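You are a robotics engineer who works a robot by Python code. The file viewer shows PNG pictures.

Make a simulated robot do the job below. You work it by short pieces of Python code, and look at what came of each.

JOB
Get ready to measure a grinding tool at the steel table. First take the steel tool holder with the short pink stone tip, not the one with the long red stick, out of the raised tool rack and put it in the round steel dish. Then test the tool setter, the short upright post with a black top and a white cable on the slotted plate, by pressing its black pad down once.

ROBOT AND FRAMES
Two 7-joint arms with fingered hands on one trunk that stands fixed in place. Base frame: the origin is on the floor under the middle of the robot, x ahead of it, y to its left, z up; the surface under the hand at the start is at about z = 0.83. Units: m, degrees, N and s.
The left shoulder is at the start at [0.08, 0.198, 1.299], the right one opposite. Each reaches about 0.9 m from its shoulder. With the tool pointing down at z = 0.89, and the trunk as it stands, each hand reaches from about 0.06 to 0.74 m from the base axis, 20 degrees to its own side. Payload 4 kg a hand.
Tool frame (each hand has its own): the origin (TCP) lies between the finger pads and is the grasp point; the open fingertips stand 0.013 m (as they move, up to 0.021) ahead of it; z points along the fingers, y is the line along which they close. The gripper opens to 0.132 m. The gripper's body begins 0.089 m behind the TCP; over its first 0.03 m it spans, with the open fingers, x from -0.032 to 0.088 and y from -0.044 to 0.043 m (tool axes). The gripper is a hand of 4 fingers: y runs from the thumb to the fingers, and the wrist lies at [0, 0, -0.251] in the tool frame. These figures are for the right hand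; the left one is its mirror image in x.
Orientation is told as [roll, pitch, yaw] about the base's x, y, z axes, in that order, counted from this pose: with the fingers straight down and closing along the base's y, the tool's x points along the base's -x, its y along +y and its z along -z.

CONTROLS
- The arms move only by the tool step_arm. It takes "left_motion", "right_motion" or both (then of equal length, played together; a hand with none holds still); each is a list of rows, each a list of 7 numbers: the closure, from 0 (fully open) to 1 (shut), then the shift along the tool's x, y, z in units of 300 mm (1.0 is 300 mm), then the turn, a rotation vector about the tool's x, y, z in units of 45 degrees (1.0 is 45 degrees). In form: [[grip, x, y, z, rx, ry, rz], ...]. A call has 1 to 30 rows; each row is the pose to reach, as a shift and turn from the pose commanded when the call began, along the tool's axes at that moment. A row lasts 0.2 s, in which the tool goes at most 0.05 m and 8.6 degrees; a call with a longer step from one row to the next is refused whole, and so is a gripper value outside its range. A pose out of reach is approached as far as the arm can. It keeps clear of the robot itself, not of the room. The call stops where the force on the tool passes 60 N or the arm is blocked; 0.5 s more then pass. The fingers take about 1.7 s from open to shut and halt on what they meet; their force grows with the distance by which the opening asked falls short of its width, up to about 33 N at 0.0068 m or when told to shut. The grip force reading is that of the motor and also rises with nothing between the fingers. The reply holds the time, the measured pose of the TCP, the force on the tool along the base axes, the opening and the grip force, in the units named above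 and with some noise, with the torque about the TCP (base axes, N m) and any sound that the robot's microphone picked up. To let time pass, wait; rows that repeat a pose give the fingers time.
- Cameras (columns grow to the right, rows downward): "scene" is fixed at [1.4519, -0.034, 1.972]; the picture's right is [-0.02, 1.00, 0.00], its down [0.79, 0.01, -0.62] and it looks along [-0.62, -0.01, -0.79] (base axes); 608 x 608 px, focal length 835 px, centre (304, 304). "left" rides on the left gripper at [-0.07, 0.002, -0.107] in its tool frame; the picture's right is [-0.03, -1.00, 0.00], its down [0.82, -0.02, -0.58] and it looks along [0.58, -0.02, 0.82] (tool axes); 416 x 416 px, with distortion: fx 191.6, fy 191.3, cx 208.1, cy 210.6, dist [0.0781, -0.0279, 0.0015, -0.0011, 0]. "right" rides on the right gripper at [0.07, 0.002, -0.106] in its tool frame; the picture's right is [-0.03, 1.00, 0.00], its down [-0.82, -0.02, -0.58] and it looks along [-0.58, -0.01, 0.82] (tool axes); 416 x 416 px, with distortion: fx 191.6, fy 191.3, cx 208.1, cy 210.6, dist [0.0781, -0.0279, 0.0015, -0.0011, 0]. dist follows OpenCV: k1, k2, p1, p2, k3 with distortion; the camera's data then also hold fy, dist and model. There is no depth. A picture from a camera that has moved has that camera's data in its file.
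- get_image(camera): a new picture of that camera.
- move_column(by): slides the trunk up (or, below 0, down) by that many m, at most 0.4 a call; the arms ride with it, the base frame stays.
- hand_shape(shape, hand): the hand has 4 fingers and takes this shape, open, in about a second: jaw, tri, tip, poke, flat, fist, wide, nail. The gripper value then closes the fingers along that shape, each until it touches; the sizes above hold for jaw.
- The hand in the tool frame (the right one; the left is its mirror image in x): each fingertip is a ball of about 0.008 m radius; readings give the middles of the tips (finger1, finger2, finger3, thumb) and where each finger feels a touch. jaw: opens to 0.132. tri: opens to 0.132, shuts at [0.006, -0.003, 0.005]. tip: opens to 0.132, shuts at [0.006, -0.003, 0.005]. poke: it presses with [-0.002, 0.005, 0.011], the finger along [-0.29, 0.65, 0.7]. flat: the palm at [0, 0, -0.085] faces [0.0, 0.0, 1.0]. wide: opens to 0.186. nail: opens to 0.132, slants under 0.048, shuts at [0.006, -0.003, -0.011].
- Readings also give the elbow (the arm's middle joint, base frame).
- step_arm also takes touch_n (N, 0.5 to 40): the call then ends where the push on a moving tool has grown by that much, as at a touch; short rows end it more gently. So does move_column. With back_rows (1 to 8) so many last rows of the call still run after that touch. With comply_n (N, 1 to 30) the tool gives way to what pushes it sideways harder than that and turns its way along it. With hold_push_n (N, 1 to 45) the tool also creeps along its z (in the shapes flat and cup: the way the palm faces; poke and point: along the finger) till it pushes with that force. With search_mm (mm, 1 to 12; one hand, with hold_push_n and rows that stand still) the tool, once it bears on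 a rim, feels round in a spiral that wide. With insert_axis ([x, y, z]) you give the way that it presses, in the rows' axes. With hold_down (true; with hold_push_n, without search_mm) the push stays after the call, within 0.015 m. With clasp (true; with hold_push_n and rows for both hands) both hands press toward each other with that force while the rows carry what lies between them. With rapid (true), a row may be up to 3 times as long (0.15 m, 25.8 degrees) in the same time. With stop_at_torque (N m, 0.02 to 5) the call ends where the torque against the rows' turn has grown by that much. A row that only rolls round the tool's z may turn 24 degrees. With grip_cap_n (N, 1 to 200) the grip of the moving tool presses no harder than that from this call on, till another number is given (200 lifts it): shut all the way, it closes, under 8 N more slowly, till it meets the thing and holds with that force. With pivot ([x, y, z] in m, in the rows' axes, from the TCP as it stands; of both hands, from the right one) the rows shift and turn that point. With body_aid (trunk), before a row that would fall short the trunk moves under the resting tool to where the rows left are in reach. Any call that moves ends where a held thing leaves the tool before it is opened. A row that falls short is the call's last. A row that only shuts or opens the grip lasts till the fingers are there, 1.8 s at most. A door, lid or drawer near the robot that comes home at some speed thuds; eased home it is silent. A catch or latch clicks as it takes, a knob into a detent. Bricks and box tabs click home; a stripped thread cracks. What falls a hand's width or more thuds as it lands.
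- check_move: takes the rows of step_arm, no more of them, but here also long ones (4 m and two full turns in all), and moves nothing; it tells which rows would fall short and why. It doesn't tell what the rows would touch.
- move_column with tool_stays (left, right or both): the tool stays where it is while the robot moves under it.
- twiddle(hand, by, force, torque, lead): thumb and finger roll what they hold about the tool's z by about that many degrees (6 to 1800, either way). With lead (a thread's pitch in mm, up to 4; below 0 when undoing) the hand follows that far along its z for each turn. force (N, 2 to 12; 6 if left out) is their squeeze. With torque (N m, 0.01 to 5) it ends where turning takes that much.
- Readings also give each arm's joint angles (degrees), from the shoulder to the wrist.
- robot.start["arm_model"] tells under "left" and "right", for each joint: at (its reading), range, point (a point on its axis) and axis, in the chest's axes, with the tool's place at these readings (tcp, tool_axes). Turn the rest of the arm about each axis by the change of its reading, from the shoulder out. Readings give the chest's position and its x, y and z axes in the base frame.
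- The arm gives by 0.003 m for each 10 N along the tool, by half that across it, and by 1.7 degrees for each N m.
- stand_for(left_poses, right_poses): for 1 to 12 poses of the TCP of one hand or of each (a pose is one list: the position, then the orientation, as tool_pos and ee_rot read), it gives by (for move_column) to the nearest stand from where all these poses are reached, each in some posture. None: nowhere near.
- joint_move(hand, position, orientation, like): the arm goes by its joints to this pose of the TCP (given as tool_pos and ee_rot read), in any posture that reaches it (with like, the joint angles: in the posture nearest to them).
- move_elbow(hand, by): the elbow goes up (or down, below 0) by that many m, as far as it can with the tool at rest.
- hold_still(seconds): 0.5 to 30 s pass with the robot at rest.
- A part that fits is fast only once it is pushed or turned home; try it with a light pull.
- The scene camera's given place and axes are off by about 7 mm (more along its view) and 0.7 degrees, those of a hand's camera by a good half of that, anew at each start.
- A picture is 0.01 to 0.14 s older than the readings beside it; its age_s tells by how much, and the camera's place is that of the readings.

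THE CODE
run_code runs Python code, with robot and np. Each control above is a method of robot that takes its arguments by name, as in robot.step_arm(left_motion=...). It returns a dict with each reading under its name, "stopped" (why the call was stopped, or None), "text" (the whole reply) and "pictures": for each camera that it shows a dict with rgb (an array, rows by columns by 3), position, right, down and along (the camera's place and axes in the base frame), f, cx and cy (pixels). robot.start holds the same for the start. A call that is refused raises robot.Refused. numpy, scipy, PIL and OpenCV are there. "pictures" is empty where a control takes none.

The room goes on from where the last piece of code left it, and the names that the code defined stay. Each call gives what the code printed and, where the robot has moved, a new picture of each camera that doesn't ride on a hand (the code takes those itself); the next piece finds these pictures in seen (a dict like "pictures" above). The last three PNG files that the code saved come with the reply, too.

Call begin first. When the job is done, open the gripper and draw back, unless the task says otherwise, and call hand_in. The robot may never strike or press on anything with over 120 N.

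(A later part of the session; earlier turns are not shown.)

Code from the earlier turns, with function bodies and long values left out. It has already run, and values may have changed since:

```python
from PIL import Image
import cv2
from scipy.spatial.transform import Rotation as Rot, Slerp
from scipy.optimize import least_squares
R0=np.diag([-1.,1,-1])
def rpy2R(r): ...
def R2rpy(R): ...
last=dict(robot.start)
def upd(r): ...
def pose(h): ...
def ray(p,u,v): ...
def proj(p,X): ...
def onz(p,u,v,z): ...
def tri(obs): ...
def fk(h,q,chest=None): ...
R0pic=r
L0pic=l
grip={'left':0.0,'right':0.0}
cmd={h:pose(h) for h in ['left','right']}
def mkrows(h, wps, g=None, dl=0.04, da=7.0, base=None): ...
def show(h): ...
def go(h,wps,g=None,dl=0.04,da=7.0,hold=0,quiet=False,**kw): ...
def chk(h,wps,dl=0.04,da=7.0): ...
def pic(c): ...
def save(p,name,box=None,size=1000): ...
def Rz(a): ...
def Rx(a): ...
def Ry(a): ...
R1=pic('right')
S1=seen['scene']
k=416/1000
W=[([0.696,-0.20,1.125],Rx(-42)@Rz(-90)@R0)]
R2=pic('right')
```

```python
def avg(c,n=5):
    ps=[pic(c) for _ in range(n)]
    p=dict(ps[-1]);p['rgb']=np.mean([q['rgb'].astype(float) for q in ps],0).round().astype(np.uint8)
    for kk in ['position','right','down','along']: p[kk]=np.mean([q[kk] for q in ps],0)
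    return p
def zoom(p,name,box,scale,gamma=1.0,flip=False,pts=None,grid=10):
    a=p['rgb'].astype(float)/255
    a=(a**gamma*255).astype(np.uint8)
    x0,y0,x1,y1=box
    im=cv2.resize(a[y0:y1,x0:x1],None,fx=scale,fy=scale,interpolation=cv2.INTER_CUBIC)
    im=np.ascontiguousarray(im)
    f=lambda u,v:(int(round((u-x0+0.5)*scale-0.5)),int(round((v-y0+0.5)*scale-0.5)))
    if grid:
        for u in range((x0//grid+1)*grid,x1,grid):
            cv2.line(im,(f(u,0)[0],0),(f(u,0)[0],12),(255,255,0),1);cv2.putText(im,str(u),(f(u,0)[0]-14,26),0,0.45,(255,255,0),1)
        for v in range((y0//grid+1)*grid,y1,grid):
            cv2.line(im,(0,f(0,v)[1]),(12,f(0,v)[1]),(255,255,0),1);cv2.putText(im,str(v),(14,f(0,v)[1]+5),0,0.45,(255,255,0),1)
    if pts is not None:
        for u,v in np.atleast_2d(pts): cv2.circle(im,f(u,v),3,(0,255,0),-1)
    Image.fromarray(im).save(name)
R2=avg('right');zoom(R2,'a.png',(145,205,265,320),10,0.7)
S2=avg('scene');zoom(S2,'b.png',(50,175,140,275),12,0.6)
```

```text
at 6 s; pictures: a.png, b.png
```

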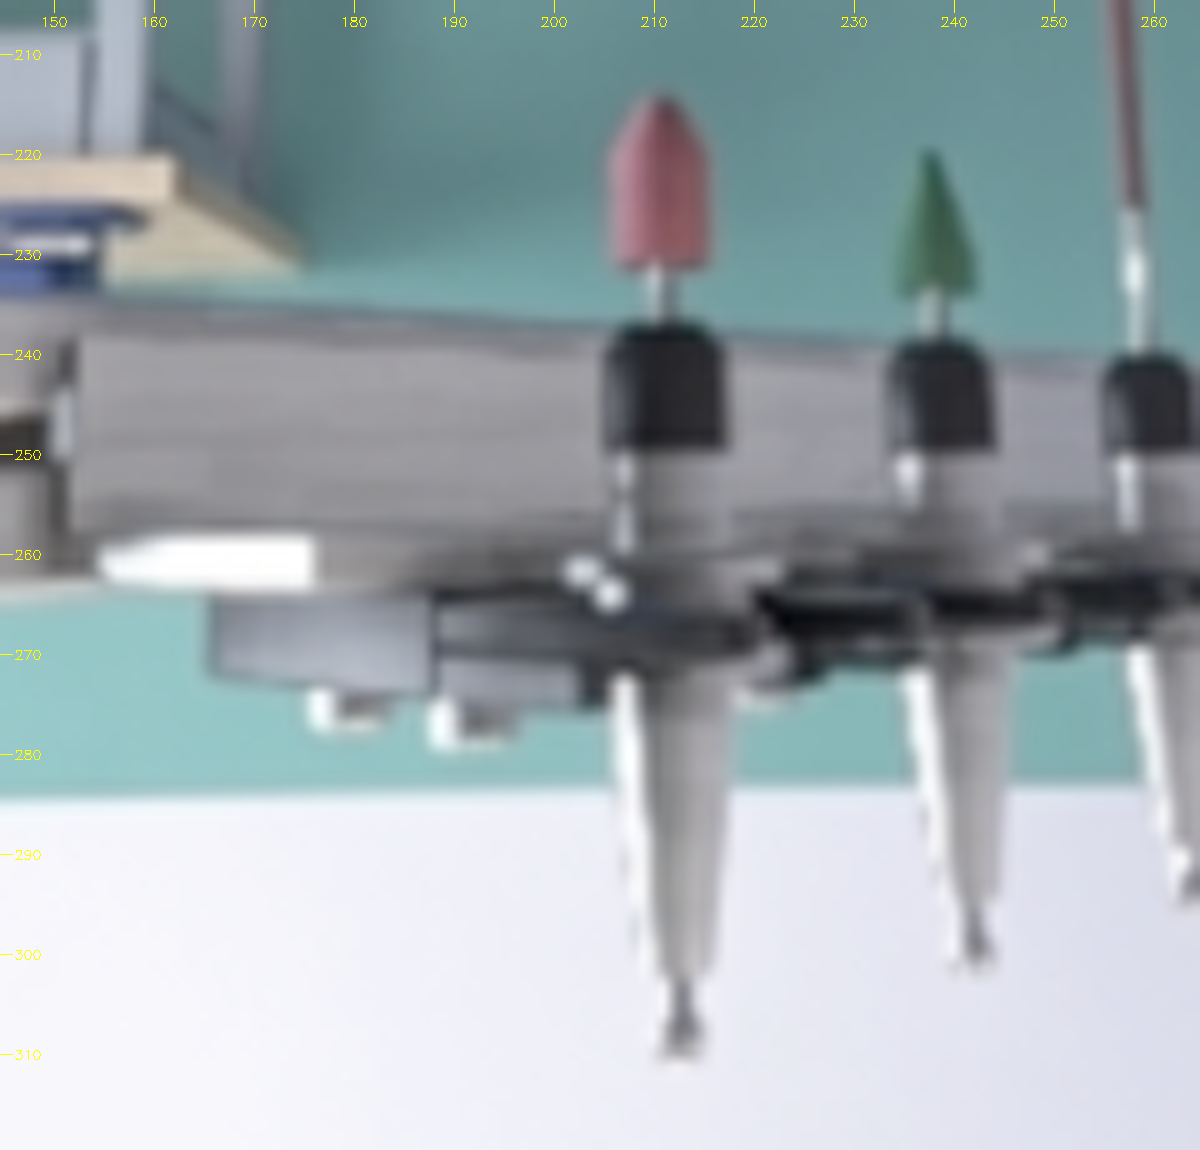

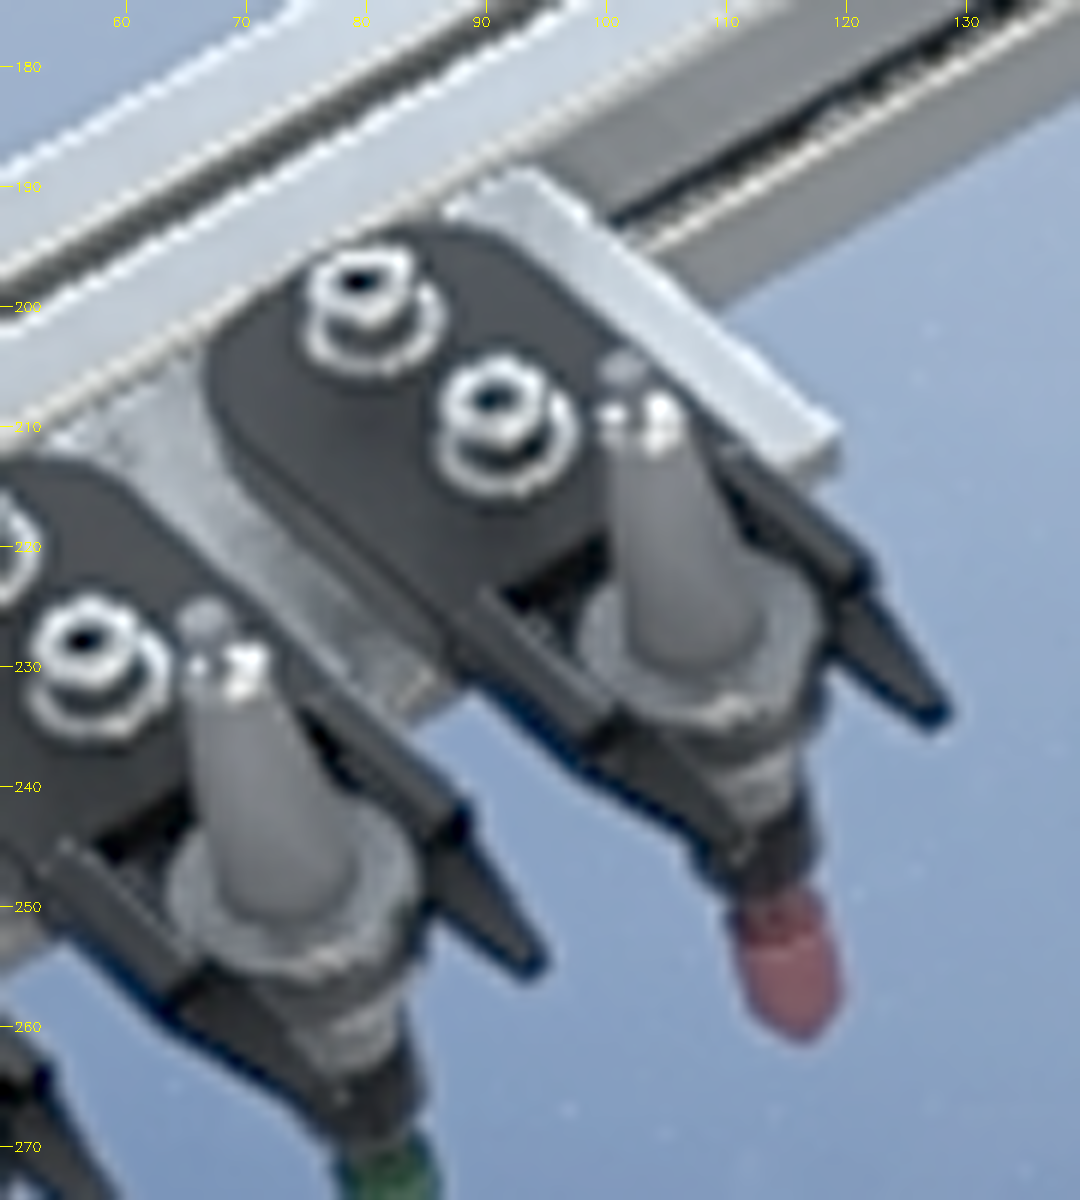

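```python
kk_=lambda u,v:((u+0.5)*0.416-0.5,(v+0.5)*0.416-0.5)
h2=lambda u,v:((u+0.5)/2-0.5,(v+0.5)/2-0.5)
z1=lambda u,v:(180+(u+.5)/8-.5,210+(v+.5)/8-.5)
OBS={
'pinktip':[('S',S2,116.3,261.2),('R',R1,*z1(400,255)),('R',R2,210.8,213.8)],
'pinkstud':[('S',S2,101.5,205.1),('R',R1,*z1(433,790)),('R',R2,212.6,310.0)],
'greenstud':[('S',S2,66.6,226.2),('R',R1,*z1(593,797)),('R',R2,242.2,301.3)],
'greentip':[('S',S2,84.5,281),('R',R1,*z1(540,310)),('R',R2,237.6,219.3)],
'redtip':[('S',S2,60.6,327.5),('R',R1,*z1(625,160)),('R',R2,*kk_(616,458))],
'screw1':[('S',S2,79.5,198),('R',R1,*z1(212,645)),('R',R2,179.7,277.5)],
'screw2':[('S',S2,90.7,207.6),('R',R1,*z1(370,665)),('R',R2,192,279.3)],
'setter':[('S',S2,261.7,417),('R',R1,*kk_(759,129)),('R',R0pic,*h2(1181-832,424))],
'tbolt':[('S',S2,134.5,335.7),('R',R1,*kk_(442,343)),('R',R0pic,*h2(873-832,139)),('R',R2,*kk_(355,107))],
'tbolt2':[('S',S2,29.7,408.7),('R',R1,*kk_(558,425)),('R',R2,*kk_(546,260))],
'fbolt':[('S',S2,172.5,305.5),('R',R1,*kk_(366,302)),('R',R0pic,*h2(901-832,35)),('R',R2,*kk_(219,15))],
'sscrew':[('S',S2,234.7,444.3),('R',R1,*kk_(724,160)),('R',R0pic,*h2(1153-832,401))],
'sscrew2':[('S',S2,288,445),('R',R0pic,*h2(1225-832,400))],
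'cscrew':[('S',S2,251,309.5),('R',R1,*kk_(357,154)),('R',R0pic,*h2(1097-832,73))],
'pin':[('S',S2,400.5,366.5),('R',R0pic,*h2(1423-832,304)),('L',L0pic,*h2(617,71))],
'pscrew':[('S',S2,433.7,386),('R',R0pic,*h2(1466-832,300)),('L',L0pic,*h2(522,56))],
}
CAL={c:np.zeros(6) for c in 'SRL'}
def corr(p,c,cal=None):
    e=(cal or CAL)[c]
    M=np.stack([p['right'],p['down'],p['along']],1)
    U,_,Vt=np.linalg.svd(M);M=U@Vt
    M2=M@Rot.from_rotvec(e[3:]).as_matrix()
    q=dict(p);q['position']=p['position']+M@e[:3];q['right'],q['down'],q['along']=M2.T
    return q
KNOWN=[]
def ba(verbose=True):
    global CAL,PT
    names=list(OBS)
    X0=np.array([tri([(corr(o[1],o[0]),o[2],o[3]) for o in OBS[n]])[0] for n in names])
    sig={'S':np.array([.005,.005,.01,.009,.009,.009]),'R':np.array([.003]*3+[.005]*3),'L':np.array([.003]*3+[.005]*3)}
    def res(x):
        cal={c:x[6*i:6*i+6] for i,c in enumerate('SRL')}
        X=x[18:].reshape(-1,3);out=[]
        for n,Xi in zip(names,X):
            for c,p,u,v in OBS[n]: out+=list((proj(corr(p,c,cal),Xi)-[u,v])/0.6)
        for c,p,u,v,Xk,s in KNOWN: out+=list((proj(corr(p,c,cal),Xk)-[u,v])/s)
        for c in 'SRL': out+=list(cal[c]/sig[c])
        return np.array(out)
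    s=least_squares(res,np.r_[np.concatenate([CAL[c] for c in 'SRL']),X0.ravel()],loss='soft_l1',x_scale=0.01)
    CAL={c:s.x[6*i:6*i+6] for i,c in enumerate('SRL')}
    PT=dict(zip(names,s.x[18:].reshape(-1,3)))
    if verbose:
        print(CAL)
        for n in names: print(n,PT[n],[np.round(proj(corr(p,c),PT[n])-[u,v],1).tolist() for c,p,u,v in OBS[n]])
        for c,p,u,v,Xk,s_ in KNOWN: print('known',np.round(proj(corr(p,c),Xk)-[u,v],1))
ba()
H=(PT['pinktip']+PT['pinkstud'])/2
def ony(p,u,v,y):
    o,d=ray(p,u,v); return o+d*(y-o[1])/d[1]
Rc=corr(R2,'R')
for n,u,v in [('tip',210.8,213.8),('stone base',211,231.3),('nut start',211,237),('nut end',211,249.7),('flange bot',211,260.5),('flange top',211,271.5),('taper end',212,301.5),('stud',212.6,310),('nutL',205,245),('nutR',217.4,245),('tapL',205.3,273),('tapR',218.3,273),('tapL2',209,301),('tapR2',216,301)]:
    print(n,ony(Rc,u,v,H[1]))
```

```text
{'S': array([-0.0001, -0.0009, -0.0012,  0.0073, -0.0078, -0.0021]), 'R': array([-0.0039, -0.0002,  0.0045,  0.0012,  0.0074, -0.0012]), 'L': array([-0.0014,  0.0058,  0.0053, -0.0058, -0.0019, -0.0002])}
pinktip [ 0.6916 -0.3144  1.1096] [[0.0, 0.1], [-0.0, -0.0], [-0.1, 0.1]]
pinkstud [ 0.6907 -0.3141  1.2174] [[-0.0, -0.1], [0.8, -0.1], [-0.3, -0.0]]
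greenstud [ 0.7288 -0.3514  1.2173] [[0.0, -0.1], [0.9, 0.0], [-0.4, -0.1]]
greentip [ 0.7295 -0.3511  1.1111] [[0.0, 0.2], [0.0, -0.0], [-0.2, 0.2]]
redtip [ 0.7675 -0.3886  1.0557] [[0.2, 0.4], [0.2, 0.5], [-0.6, 0.0]]
screw1 [ 0.6472 -0.3571  1.1871] [[0.1, -0.2], [0.5, 0.8], [-0.2, -0.7]]
screw2 [ 0.6671 -0.3382  1.189 ] [[-0.1, -0.1], [-8.0, -2.3], [0.9, 0.5]]
setter [ 0.8115 -0.1163  0.901 ] [[-0.2, 0.0], [-0.2, -0.0], [0.3, 0.2]]
tbolt [ 0.5888 -0.3556  0.796 ] [[0.1, 0.1], [0.1, -0.1], [0.2, -0.2], [0.0, 0.4]]
tbolt2 [ 0.74   -0.5064  0.7963] [[-0.1, -0.2], [0.2, -0.5], [0.1, -0.0]]
fbolt [ 0.528  -0.2949  0.8057] [[0.1, 0.2], [4.1, 0.3], [0.1, -0.3], [-0.2, 0.1]]
sscrew [ 0.8236 -0.1596  0.8391] [[0.0, -0.0], [-0.2, -0.4], [-0.6, 0.5]]
sscrew2 [ 0.823  -0.0778  0.8387] [[0.1, 0.0], [-0.1, 0.0]]
cscrew [ 0.5541 -0.1523  0.8323] [[-0.4, -0.4], [0.2, -0.7], [-0.1, 0.1]]
pin [0.7053 0.0965 0.8839] [[0.2, -0.0], [-0.1, 0.1], [0.0, 0.1]]
pscrew [0.716  0.1519 0.846 ] [[-0.1, -0.0], [-0.0, 0.2], [-0.1, 0.1]]
tip [ 0.6917 -0.3142  1.1095]
stone base [ 0.6914 -0.3142  1.1313]
nut start [ 0.6912 -0.3142  1.1381]
nut end [ 0.6908 -0.3142  1.1531]
flange bot [ 0.6905 -0.3142  1.1654]
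flange top [ 0.6902 -0.3142  1.1776]
taper end [ 0.6905 -0.3142  1.209 ]
stud [ 0.691  -0.3142  1.2174]
nutL [ 0.6838 -0.3142  1.1475]
nutR [ 0.6986 -0.3142  1.1478]
tapL [ 0.6836 -0.3142  1.1791]
tapR [ 0.6986 -0.3142  1.1794]
tapL2 [ 0.6872 -0.3142  1.2084]
tapR2 [ 0.695  -0.3142  1.2086]
at 6 s; pictures: none, as the robot has not moved
```

```python
Sc=corr(S2,'S')
fd=np.array([np.cos(np.radians(45.5)),np.sin(np.radians(45.5)),0]); bd=np.array([fd[1],-fd[0],0])
def ff(X): d=X-H; return np.array([d@fd*1000,d@bd*1000,X[2]*1000]).round(1)
zs=lambda u,v:(50+(u+.5)/12-.5,175+(v+.5)/12-.5)
for n,u,v,z in [('plate corner',840,425,1.169),('plate back',530,168,1.169),('plate front edge',440,695,1.169),('arm R tip',935,712,1.174),('arm R step',868,565,1.180),('arm R step in',835,590,1.180),('arm L tip',742,855,1.174),('arm L step',600,725,1.180),('body front L',500,590,1.180),('body front',600,540,1.180),('flange L',580,640,1.1776),('flange R',822,620,1.1776),('flange F',710,715,1.1776),('taper base',690,625,1.1776)]:
    print(n,ff(onz(Sc,*zs(u,v),z)))
print('plate corner',ff(tri([(Sc,*zs(840,425)),(Rc,176,263.5)])[0]), 'plate bottom',ff(tri([(Sc,*zs(836,470)),(Rc,176,258)])[0]))
print('arm R tip',ff(tri([(Sc,*zs(935,712)),(Rc,221,269)])[0]))
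print('arm R step',ff(tri([(Sc,*zs(868,565)),(Rc,203,275.5)])[0]))
# top-down rectified view
xs=np.arange(-70,60,0.125);ys=np.arange(-50,80,0.125)
G=H[None,None]+xs[:,None,None]*fd/1000+ys[None,:,None]*bd/1000;G[...,2]=1.176
uv=proj(Sc,G.reshape(-1,3)).reshape(len(xs),len(ys),2).astype(np.float32)
im=cv2.remap(((S2['rgb']/255.)**0.6*255).astype(np.uint8),uv[...,0],uv[...,1],cv2.INTER_CUBIC)
for t in range(-70,60,10):
    cv2.line(im,(0,int((t+70)*8)),(20,int((t+70)*8)),(255,255,0),1);cv2.putText(im,str(t),(22,int((t+70)*8)+4),0,0.45,(255,255,0),1)
for t in range(-50,80,10):
    cv2.line(im,(int((t+50)*8),0),(int((t+50)*8),20),(255,255,0),1);cv2.putText(im,str(t),(int((t+50)*8)-10,34),0,0.45,(255,255,0),1)
cv2.circle(im,(400,560),100,(0,255,0),1)
Image.fromarray(im).save('a.png')
def Rgrasp(h,az,pitch=0):
    # hand points along azimuth az, pitched down by pitch, camera above
    z=np.array([np.cos(np.radians(az))*np.cos(np.radians(pitch)),np.sin(np.radians(az))*np.cos(np.radians(pitch)),-np.sin(np.radians(pitch))])
    up=np.array([0,0,1.]);up=up-z*(up@z);up/=np.linalg.norm(up)
    x=up if h=='right' else -up
    return np.stack([x,np.cross(z,x),z],1)
for h in ['left','right']:
  for az in [-60,-70,-75,-80,-85,-90,-95,-100]:
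    ps=[list(map(float,list(np.r_[H[:2],1.172]+fd*s)+list(R2rpy(Rgrasp(h,az))))) for s in [0,0.03,0.055]]
    r=robot.stand_for(**{h+'_poses':ps});print(h,az,r['text'])
```

```text
plate corner [ -22.   -34.5 1169. ]
plate back [ -81.2  -33.9 1169. ]
plate front edge [ -18.9   22.2 1169. ]
arm R tip [  25.9  -13.  1174. ]
arm R step [   8.1  -18.5 1180. ]
arm R step in [   8.6  -13.6 1180. ]
arm L tip [  28.4   14.7 1174. ]
arm L step [   7.3   16.8 1180. ]
body front L [ -17.2   12.7 1180. ]
body front [ -15.8    0.4 1180. ]
flange L [  -7.     9.9 1177.6]
flange R [   9.2  -10.9 1177.6]
flange F [  12.3    6.4 1177.6]
taper base [  -0.4   -0.1 1177.6]
plate corner [ -22.7  -34.6 1167.8] plate bottom [ -23.7  -33.5 1161.4]
arm R tip [  26.   -12.9 1173.4]
arm R step [   6.9  -19.3 1179.4]
solution.py:74: UserWarning: Gimbal lock detected. Setting third angle to zero since it is not possible to uniquely determine all angles.
left -60 by: -0.3
left -70 by: None
left -75 by: None
left -80 by: None
left -85 by: None
left -90 by: None
left -95 by: None
left -100 by: None
right -60 by: -0.1
right -70 by: -0.1
right -75 by: -0.1
right -80 by: None
right -85 by: None
right -90 by: None
right -95 by: None
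right -100 by: None
at 6 s; pictures: scene, a.png
```

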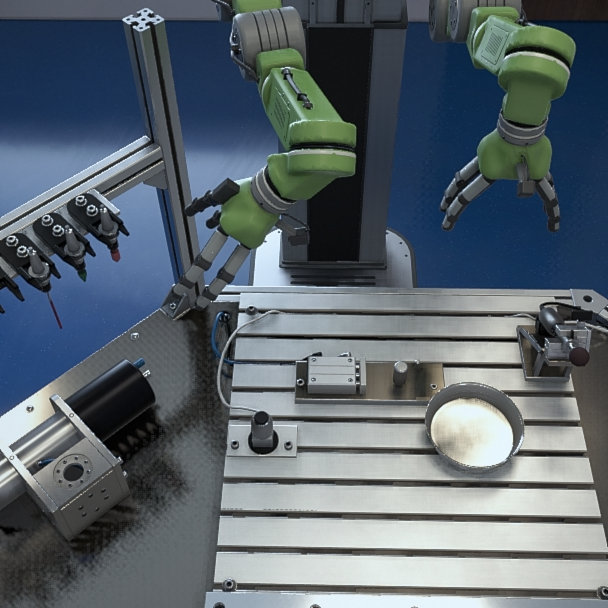

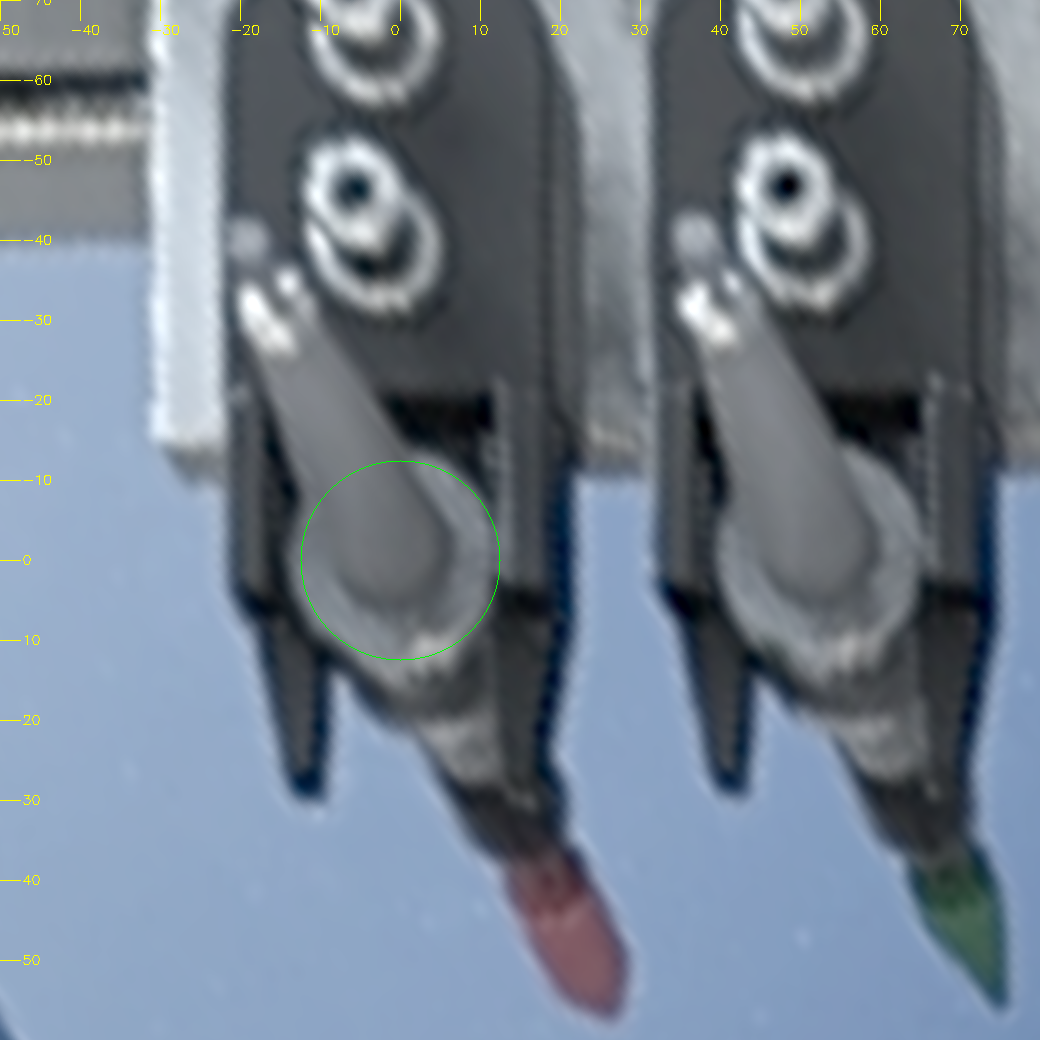

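```python
def setgrip(h,g,n=1,**kw):
    r=upd(robot.step_arm(**{h+'_motion':[[g,0,0,0,0,0,0]]*n},**kw));grip[h]=g;return r
ims=[]
for sh in ['jaw','tri','tip','nail']:
    r=upd(robot.hand_shape(shape=sh,hand='left'))
    print(sh,'open',last['left_fingertips'])
    for g in [0.7,0.88]:
        setgrip('left',g,2);print(sh,g,last['left_gripper_width'],last['left_fingertips'])
    a=pic('left')['rgb'];b=cv2.resize(pic('scene')['rgb'][90:270,425:605],(416,416),interpolation=cv2.INTER_CUBIC)
    ims.append(np.vstack([a,b]))
    setgrip('left',0,1)
Image.fromarray(((np.hstack(ims)/255.)**0.7*255).astype(np.uint8)).save('a.png')
```

```text
jaw open [[-0.0188, 0.074, 0.0046], [0.018, 0.0742, 0.0043], [0.0186, -0.0746, 0.0055], [-0.0184, -0.0738, 0.005]]
jaw 0.7 0.0388 [[-0.0179, 0.028, 0.005], [0.0172, 0.0281, 0.005], [0.019, -0.0284, 0.0055], [-0.0179, -0.0289, 0.0053]]
jaw 0.88 0.0129 [[-0.0177, 0.004, 0.0007], [0.0179, 0.0058, 0.0021], [0.0183, -0.007, 0.0031], [-0.0185, -0.0088, 0.0021]]
tri open [[-0.0182, 0.0734, 0.0048], [0.0181, 0.0736, 0.0049], [0.0182, -0.0742, 0.005], [-0.0177, -0.0748, 0.0048]]
tri 0.7 0.0373 [[-0.0175, 0.0255, 0.0056], [0.0177, 0.0257, 0.0042], [0.0176, -0.0263, 0.0046], [-0.0177, -0.0273, 0.0052]]
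tri 0.88 0.0146 [[-0.018, 0.0137, 0.0036], [0.0186, 0.0142, 0.0044], [0.0186, -0.0142, 0.0053], [-0.0179, -0.0148, 0.0051]]
tip open [[-0.0192, 0.0734, 0.005], [0.0187, 0.074, 0.0055], [0.0184, -0.0734, 0.0056], [-0.0187, -0.074, 0.005]]
tip 0.7 0.0382 [[-0.0182, 0.0271, 0.0044], [0.0177, 0.0276, 0.0053], [0.0174, -0.0276, 0.0051], [-0.0183, -0.0274, 0.0058]]
tip 0.88 0.0167 [[-0.0179, 0.015, 0.0045], [0.0189, 0.0155, 0.005], [0.0182, -0.015, 0.0049], [-0.0175, -0.0151, 0.0036]]
nail open [[-0.0186, 0.0741, 0.0057], [0.0177, 0.0747, 0.005], [0.0181, -0.0737, 0.0054], [-0.0176, -0.074, 0.0055]]
nail 0.7 0.039 [[-0.0179, 0.0281, -0.0113], [0.0186, 0.0275, -0.0102], [0.0182, -0.0266, -0.0097], [-0.0175, -0.0273, -0.0106]]
nail 0.88 0.0144 [[-0.0181, 0.0152, -0.0112], [0.0181, 0.0148, -0.0108], [0.0183, -0.0146, -0.0115], [-0.0186, -0.0153, -0.0114]]
at 32 s; pictures: scene, a.png
```

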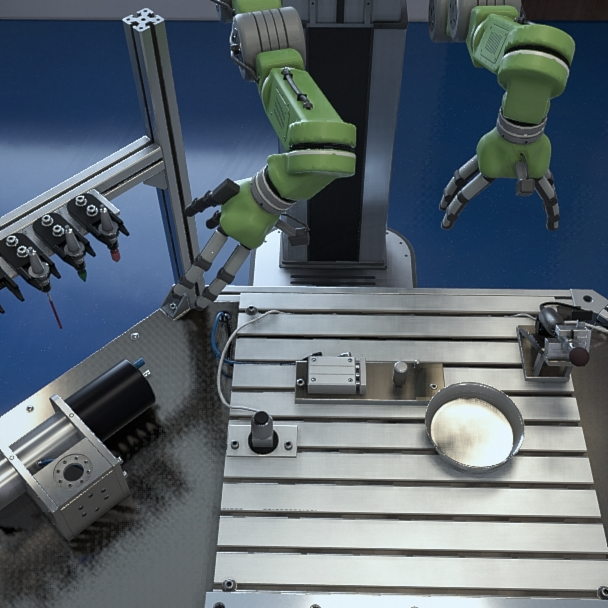

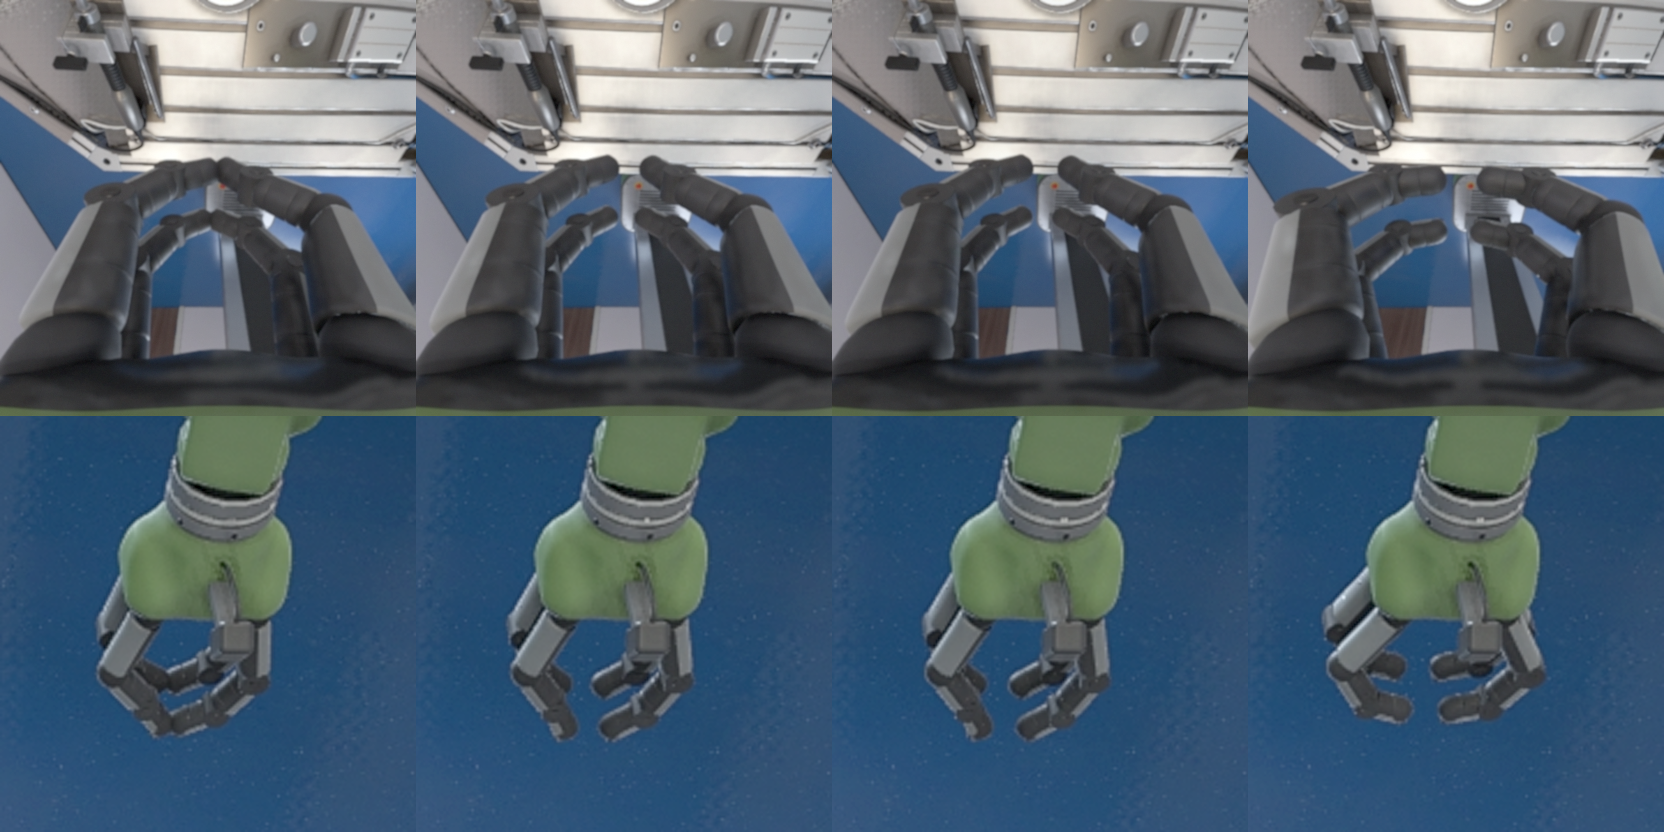

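```python
import warnings; warnings.filterwarnings('ignore')
upd(robot.hand_shape(shape='tip',hand='left'))
W=[([0.66,-0.08,1.14],Rx(-20)@Rz(-90)@R0),([0.56,-0.06,1.10],Rz(-20)@R0)]
chk('right',W)
go('right',W,hold=1)
R3=avg('right',3);save(R3,'a.png')
W=[([0.38,-0.10,1.05],Rz(-20)@R0),([0.30,-0.30,1.03],Rz(-30)@R0)]
chk('right',W)
```

```text
15 every row is in reach
right fingertips at the last pose, as now bent (base frame): [[0.569, 0.015, 1.094], [0.602, 0.002, 1.094], [0.552, -0.137, 1.094], [0.518, -0.124, 1.094]]
right pos [0.5606, -0.0583, 1.0998] rot [-0.1, 0.2, -19.8] F [0.6, -0.1, 0.1] T [0.03, 0.06, 0.05] w 0.1319 gf 0.1 q [-16.1, 20.0, 86.4, 11.1, 107.4, 162.1, 53.3] elb [0.2805, -0.1382, 1.2432]
11 right hand would fall short: row 1, 2, 3, 4, 5, 6, 7, 8, 9, 10, 11 (row 1: joint 3, 6 at its end (1 is at the shoulder); short by 0.007 m and 0.0 degrees; no clear posture reaches the last pose from here; it does with the tool turned by [-29.0, -8.0, 0.0] degrees about the base axes; with body_aid the robot looks for a place from which the rows are in reach)
right fingertips at the last pose, as now bent (base frame): [[0.322, -0.228, 1.024], [0.353, -0.246, 1.024], [0.28, -0.375, 1.023], [0.249, -0.357, 1.023]]
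at 37 s; pictures: scene, a.png
```

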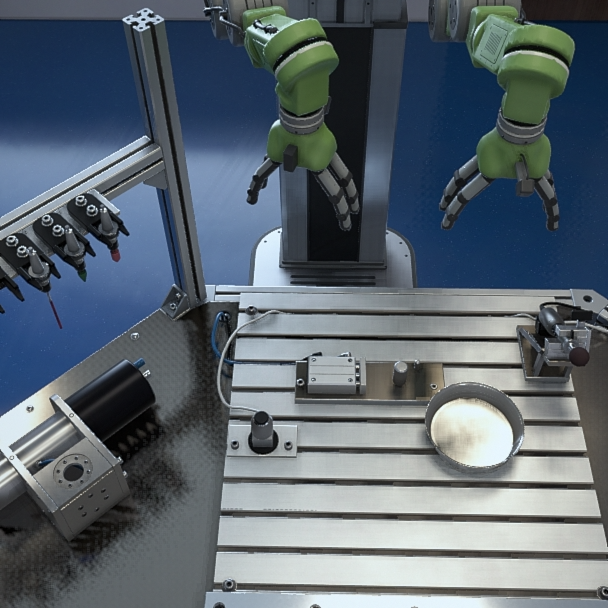

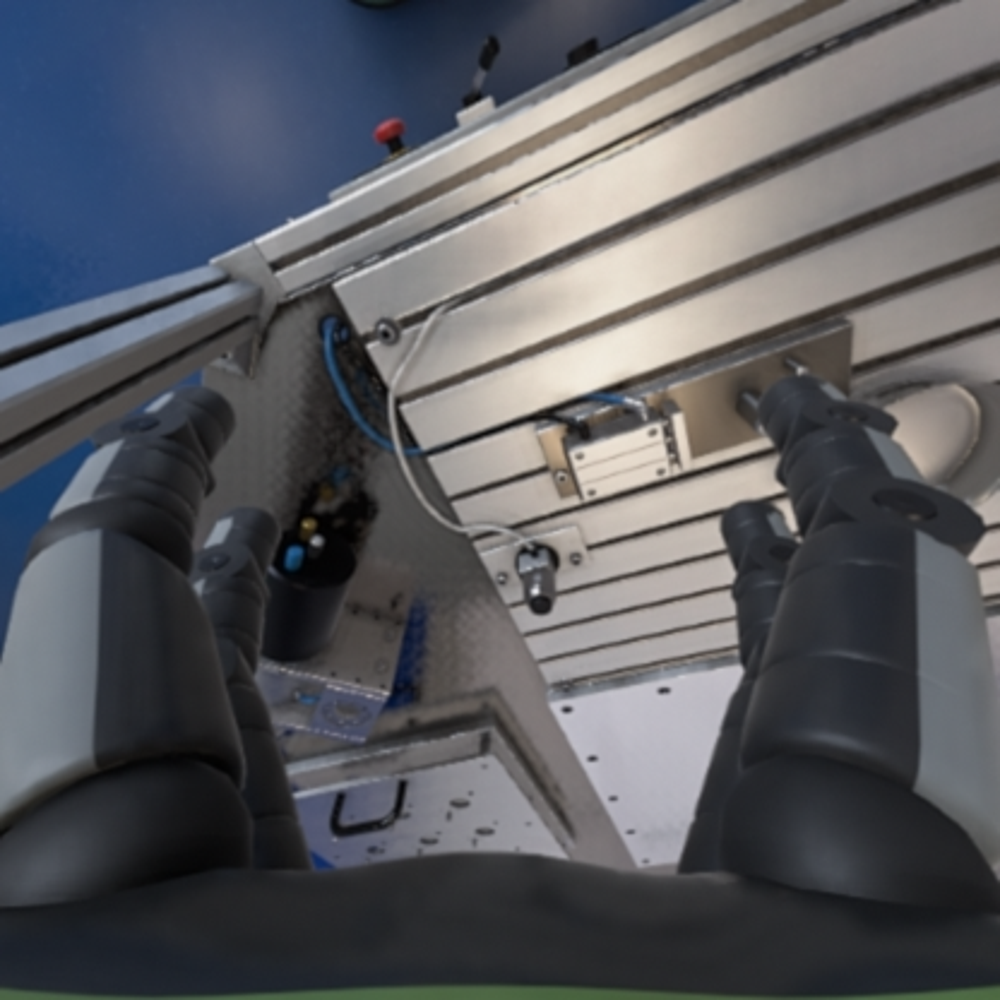

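```python
for W in [
 [([0.52,-0.08,1.00],Rz(-20)@R0),([0.42,-0.14,0.97],Ry(-10)@Rz(-20)@R0),([0.33,-0.42,0.97],Rz(-45)@Ry(-10)@R0)],
 [([0.52,-0.08,1.02],Rz(-20)@R0),([0.43,-0.12,0.95],Rz(-20)@R0),([0.36,-0.2,0.93],Rz(-20)@R0),([0.28,-0.42,0.93],Rz(-45)@R0)],
 [([0.52,-0.05,1.05],Rx(-20)@Rz(-20)@R0),([0.40,-0.10,1.02],Rx(-30)@Rz(-20)@R0),([0.33,-0.35,1.02],Rx(-35)@Rz(-40)@R0)],
 ]:
    chk('right',W)
```

```text
15 right hand would fall short: row 10, 11, 12, 13, 14, 15 (row 10: the arm would meet the robot's body; short by 0.012 m and 1.0 degrees; another posture of the arm reaches the last pose; with body_aid the robot looks for a place from which the rows are in reach)
right fingertips at the last pose, as now bent (base frame): [[0.372, -0.357, 0.96], [0.397, -0.382, 0.967], [0.292, -0.487, 0.966], [0.267, -0.462, 0.96]]
16 right hand would fall short: row 11, 12, 13, 14, 15, 16 (row 11: the arm would meet the robot's body; short by 0.013 m and 1.0 degrees; another posture of the arm reaches the last pose; with body_aid the robot looks for a place from which the rows are in reach)
right fingertips at the last pose, as now bent (base frame): [[0.321, -0.356, 0.923], [0.346, -0.382, 0.923], [0.242, -0.487, 0.923], [0.216, -0.461, 0.923]]
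14 right hand would fall short: row 4, 5, 6, 7, 8, 9, 10, 11, 12, 13, 14 (row 4: joint 3, 6 at its end (1 is at the shoulder); short by 0.003 m and 0.0 degrees; another posture of the arm reaches the last pose; with body_aid the robot looks for a place from which the rows are in reach)
right fingertips at the last pose, as now bent (base frame): [[0.365, -0.298, 0.975], [0.392, -0.317, 0.989], [0.298, -0.41, 1.053], [0.27, -0.392, 1.04]]
at 37 s; pictures: scene
```

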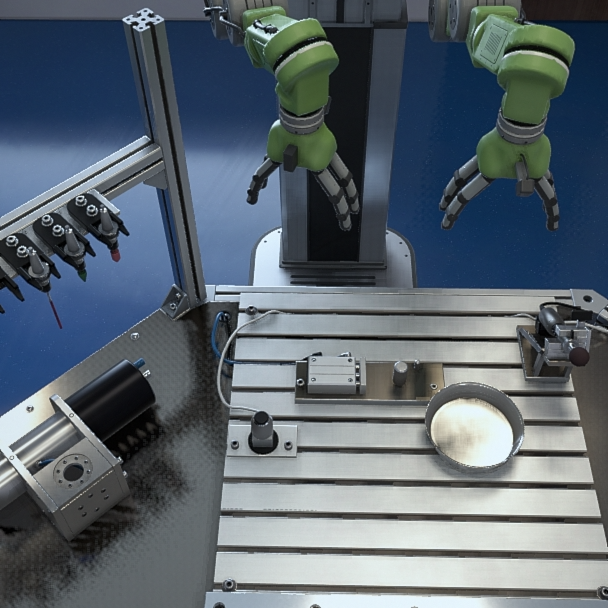

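```python
R3c=corr(R3,'R');R1c=corr(R1,'R')
print('post foot R3',[onz(R3c,*kk_(u,v),0.80) for u,v in [(222,283),(258,283),(262,312)]])
print('post foot R1',[onz(R1c,*kk_(u,v),0.80) for u,v in [(310,268),(330,246),(362,270)]])
print('post foot S',[onz(Sc,u,v,0.80) for u,v in [(194,306),(206,299)]])
for z in [1.33,1.35,1.37]: print(z,[onz(Sc,u,v,z)[:2] for u,v in [(123,18),(146,8),(164,19),(141,29)]])
print('estop',onz(R3c,*kk_(388,130),0.75),onz(R3c,*kk_(388,130),0.65),'lever',onz(R3c,*kk_(492,42),0.75))
for W in [
 [([0.52,-0.07,1.02],Rz(-20)@R0),([0.42,-0.11,0.95],Rz(-10)@R0),([0.385,-0.2,0.95],Rz(0)@R0),([0.385,-0.33,0.95],Rz(-10)@R0),([0.36,-0.46,0.97],Rz(-30)@R0)],
 [([0.52,-0.07,1.02],Rz(-20)@R0),([0.42,-0.11,0.95],Rz(-10)@R0),([0.385,-0.2,0.95],Rz(0)@R0),([0.385,-0.33,0.95],Rz(-10)@R0)],
 ]:
    chk('right',W)
```

```text
post foot R3 [array([ 0.4855, -0.2621,  0.8   ]), array([ 0.4947, -0.2365,  0.8   ]), array([ 0.513 , -0.2473,  0.8   ])]
post foot R1 [array([ 0.4725, -0.261 ,  0.8   ]), array([ 0.4991, -0.2397,  0.8   ]), array([ 0.522 , -0.2633,  0.8   ])]
post foot S [array([ 0.5234, -0.2577,  0.8   ]), array([ 0.5069, -0.2377,  0.8   ])]
1.33 [array([ 0.4453, -0.3054]), array([ 0.4206, -0.2775]), array([ 0.4469, -0.2493]), array([ 0.4709, -0.2772])]
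1.35 [array([ 0.4766, -0.297 ]), array([ 0.4527, -0.2699]), array([ 0.4781, -0.2426]), array([ 0.5014, -0.2696])]
1.37 [array([ 0.5079, -0.2886]), array([ 0.4847, -0.2624]), array([ 0.5094, -0.2359]), array([ 0.5318, -0.2621])]
estop [ 0.4436 -0.1049  0.75  ] [ 0.4318 -0.1197  0.65  ] lever [ 0.4285 -0.0158  0.75  ]
18 right hand would fall short: row 12, 13, 14, 15, 16, 17, 18 (row 12: the arm would meet the robot's body; short by 0.036 m and 3.0 degrees; another posture of the arm reaches the last pose; with body_aid the robot looks for a place from which the rows are in reach)
right fingertips at the last pose, as now bent (base frame): [[0.383, -0.388, 0.963], [0.414, -0.406, 0.963], [0.34, -0.534, 0.963], [0.309, -0.516, 0.963]]
14 right hand would fall short: row 12, 13, 14 (row 12: the arm would meet the robot's body; short by 0.036 m and 3.0 degrees; another posture of the arm reaches the last pose; with body_aid the robot looks for a place from which the rows are in reach)
right fingertips at the last pose, as now bent (base frame): [[0.381, -0.255, 0.944], [0.416, -0.261, 0.944], [0.391, -0.407, 0.943], [0.356, -0.401, 0.943]]
at 37 s; pictures: scene
```

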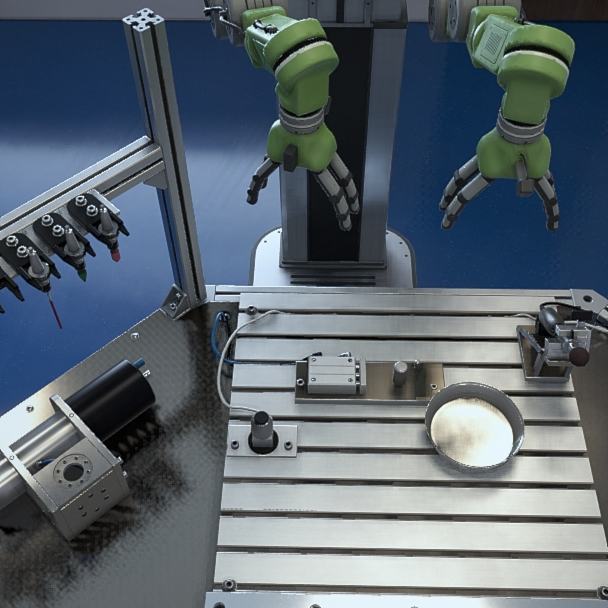

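```python
cmd['right']=pose('right')
W=[([0.66,-0.04,1.22],Ry(-30)@Rz(-10)@R0),([0.74,-0.05,1.50],Ry(-70)@R0),([0.66,-0.10,1.78],Ry(-105)@R0)]
r=chk('right',W)
if 'every row' in r['text']:
    go('right',W,hold=1)
    print(fk('right',last['right_joint angles'])[0])
```

```text
21 every row is in reach
right fingertips at the last pose, as now bent (base frame): [[0.667, -0.031, 1.764], [0.657, -0.031, 1.799], [0.657, -0.179, 1.798], [0.667, -0.179, 1.763]]
!! stopped None err 0.00582923665671589 0.47591003255176956
time_s: 42.0
left_tool_pos: [0.6049, 0.2214, 1.1231]
left_ee_rot: [0.0, 0.1, 0.0]
left_wrist_force: [0.1, 0.0, 0.2]
left_torque: [0.01, 0.01, -0.04]
left_gripper_width: 0.1311
left_grip_force: 0.1
left_shape: tip
left_fingertips: [[-0.0174, 0.0731, 0.0047], [0.0181, 0.0743, 0.0053], [0.0174, -0.0739, 0.0054], [-0.0186, -0.074, 0.0049]]
left_joint angles: [2.6, 32.0, 79.1, 5.8, 110.0, 159.4, -162.6]
left_elbow: [0.3083, 0.2087, 1.2702]
right_tool_pos: [0.6561, -0.1041, 1.7786]
right_ee_rot: [178.6, -74.7, -178.7]
right_wrist_force: [-0.3, 0.3, 0.2]
right_torque: [0.0, 0.02, 0.0]
right_gripper_width: 0.1319
right_grip_force: 0.1
right_shape: jaw
right_fingertips: [[0.0183, 0.0738, 0.0049], [-0.0184, 0.0743, 0.0049], [-0.0185, -0.0738, 0.0045], [0.0183, -0.0735, 0.0051]]
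right_joint angles: [-15.9, 76.0, 55.9, 40.4, 140.7, 79.4, 70.2]
right_elbow: [0.3319, -0.1238, 1.4186]
right joints allow a turn about the tool's z of: [100.0, -250.0]
trunk travel left (down, up): [-0.729, 0.111]
chest position: [0.0047, 0.0004, 1.3178]
chest axes: [[1.0, 0.0, -0.0033], [0.0, 1.0, -0.0005], [0.0033, 0.0005, 1.0]]
right pos [0.6561, -0.1041, 1.7786] rot [178.6, -74.7, -178.7] F [-0.3, 0.3, 0.2] T [0.0, 0.02, 0.0] w 0.1319 gf 0.1 q [-15.9, 76.0, 55.9, 40.4, 140.7, 79.4, 70.2] elb [0.3319, -0.1238, 1.4186]
[[ 0.0798 -0.1978  1.4181]
 [ 0.0799 -0.1979  1.318 ]
 [ 0.2367 -0.1532  1.2774]
 [ 0.3336 -0.1255  1.4164]
 [ 0.3805 -0.1122  1.5083]
 [ 0.4072 -0.1046  1.714 ]
 [ 0.4747 -0.1047  1.7326]
 [ 0.6494 -0.105   1.781 ]]
at 42 s; pictures: scene
```

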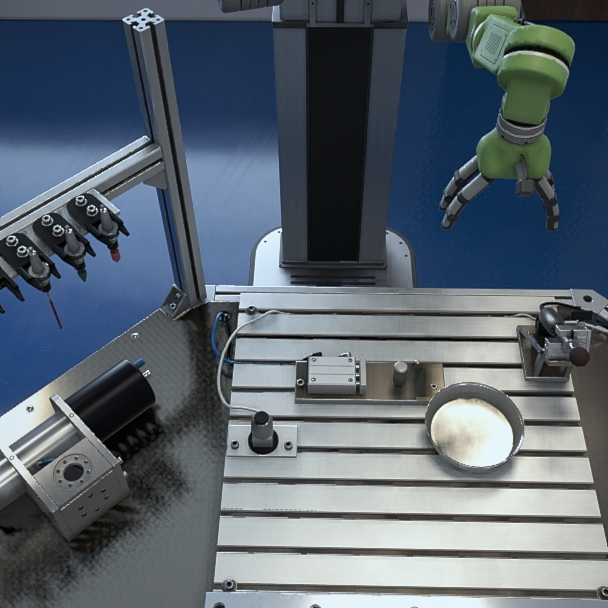

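```python
for pit in [10,20,30]:
  for az in [-55,-60,-65,-70,-75,-80]:
    R=Rgrasp('left',az,pit)
    ps=[list(map(float,list(np.r_[H[:2],1.19]+fd*s-R@np.array([0.018,0,0.005]))+list(R2rpy(R)))) for s in [0,0.03,0.06]]
    r=robot.stand_for(left_poses=ps);print(pit,az,r['text'])
S3=avg('scene');Sc=corr(S3,'S')
zoom(S3,'a.png',(410,370,540,490),9,1.0)
zoom(S3,'b.png',(220,395,310,470),12,0.8)
```

```text
10 -55 by: -0.1
10 -60 by: -0.1
10 -65 by: -0.1
10 -70 by: -0.1
10 -75 by: None
10 -80 by: None
20 -55 by: 0.0
20 -60 by: 0.0
20 -65 by: 0.0
20 -70 by: None
20 -75 by: None
20 -80 by: None
30 -55 by: 0.0
30 -60 by: None
30 -65 by: None
30 -70 by: None
30 -75 by: None
30 -80 by: None
at 42 s; pictures: scene, a.png, b.png
```

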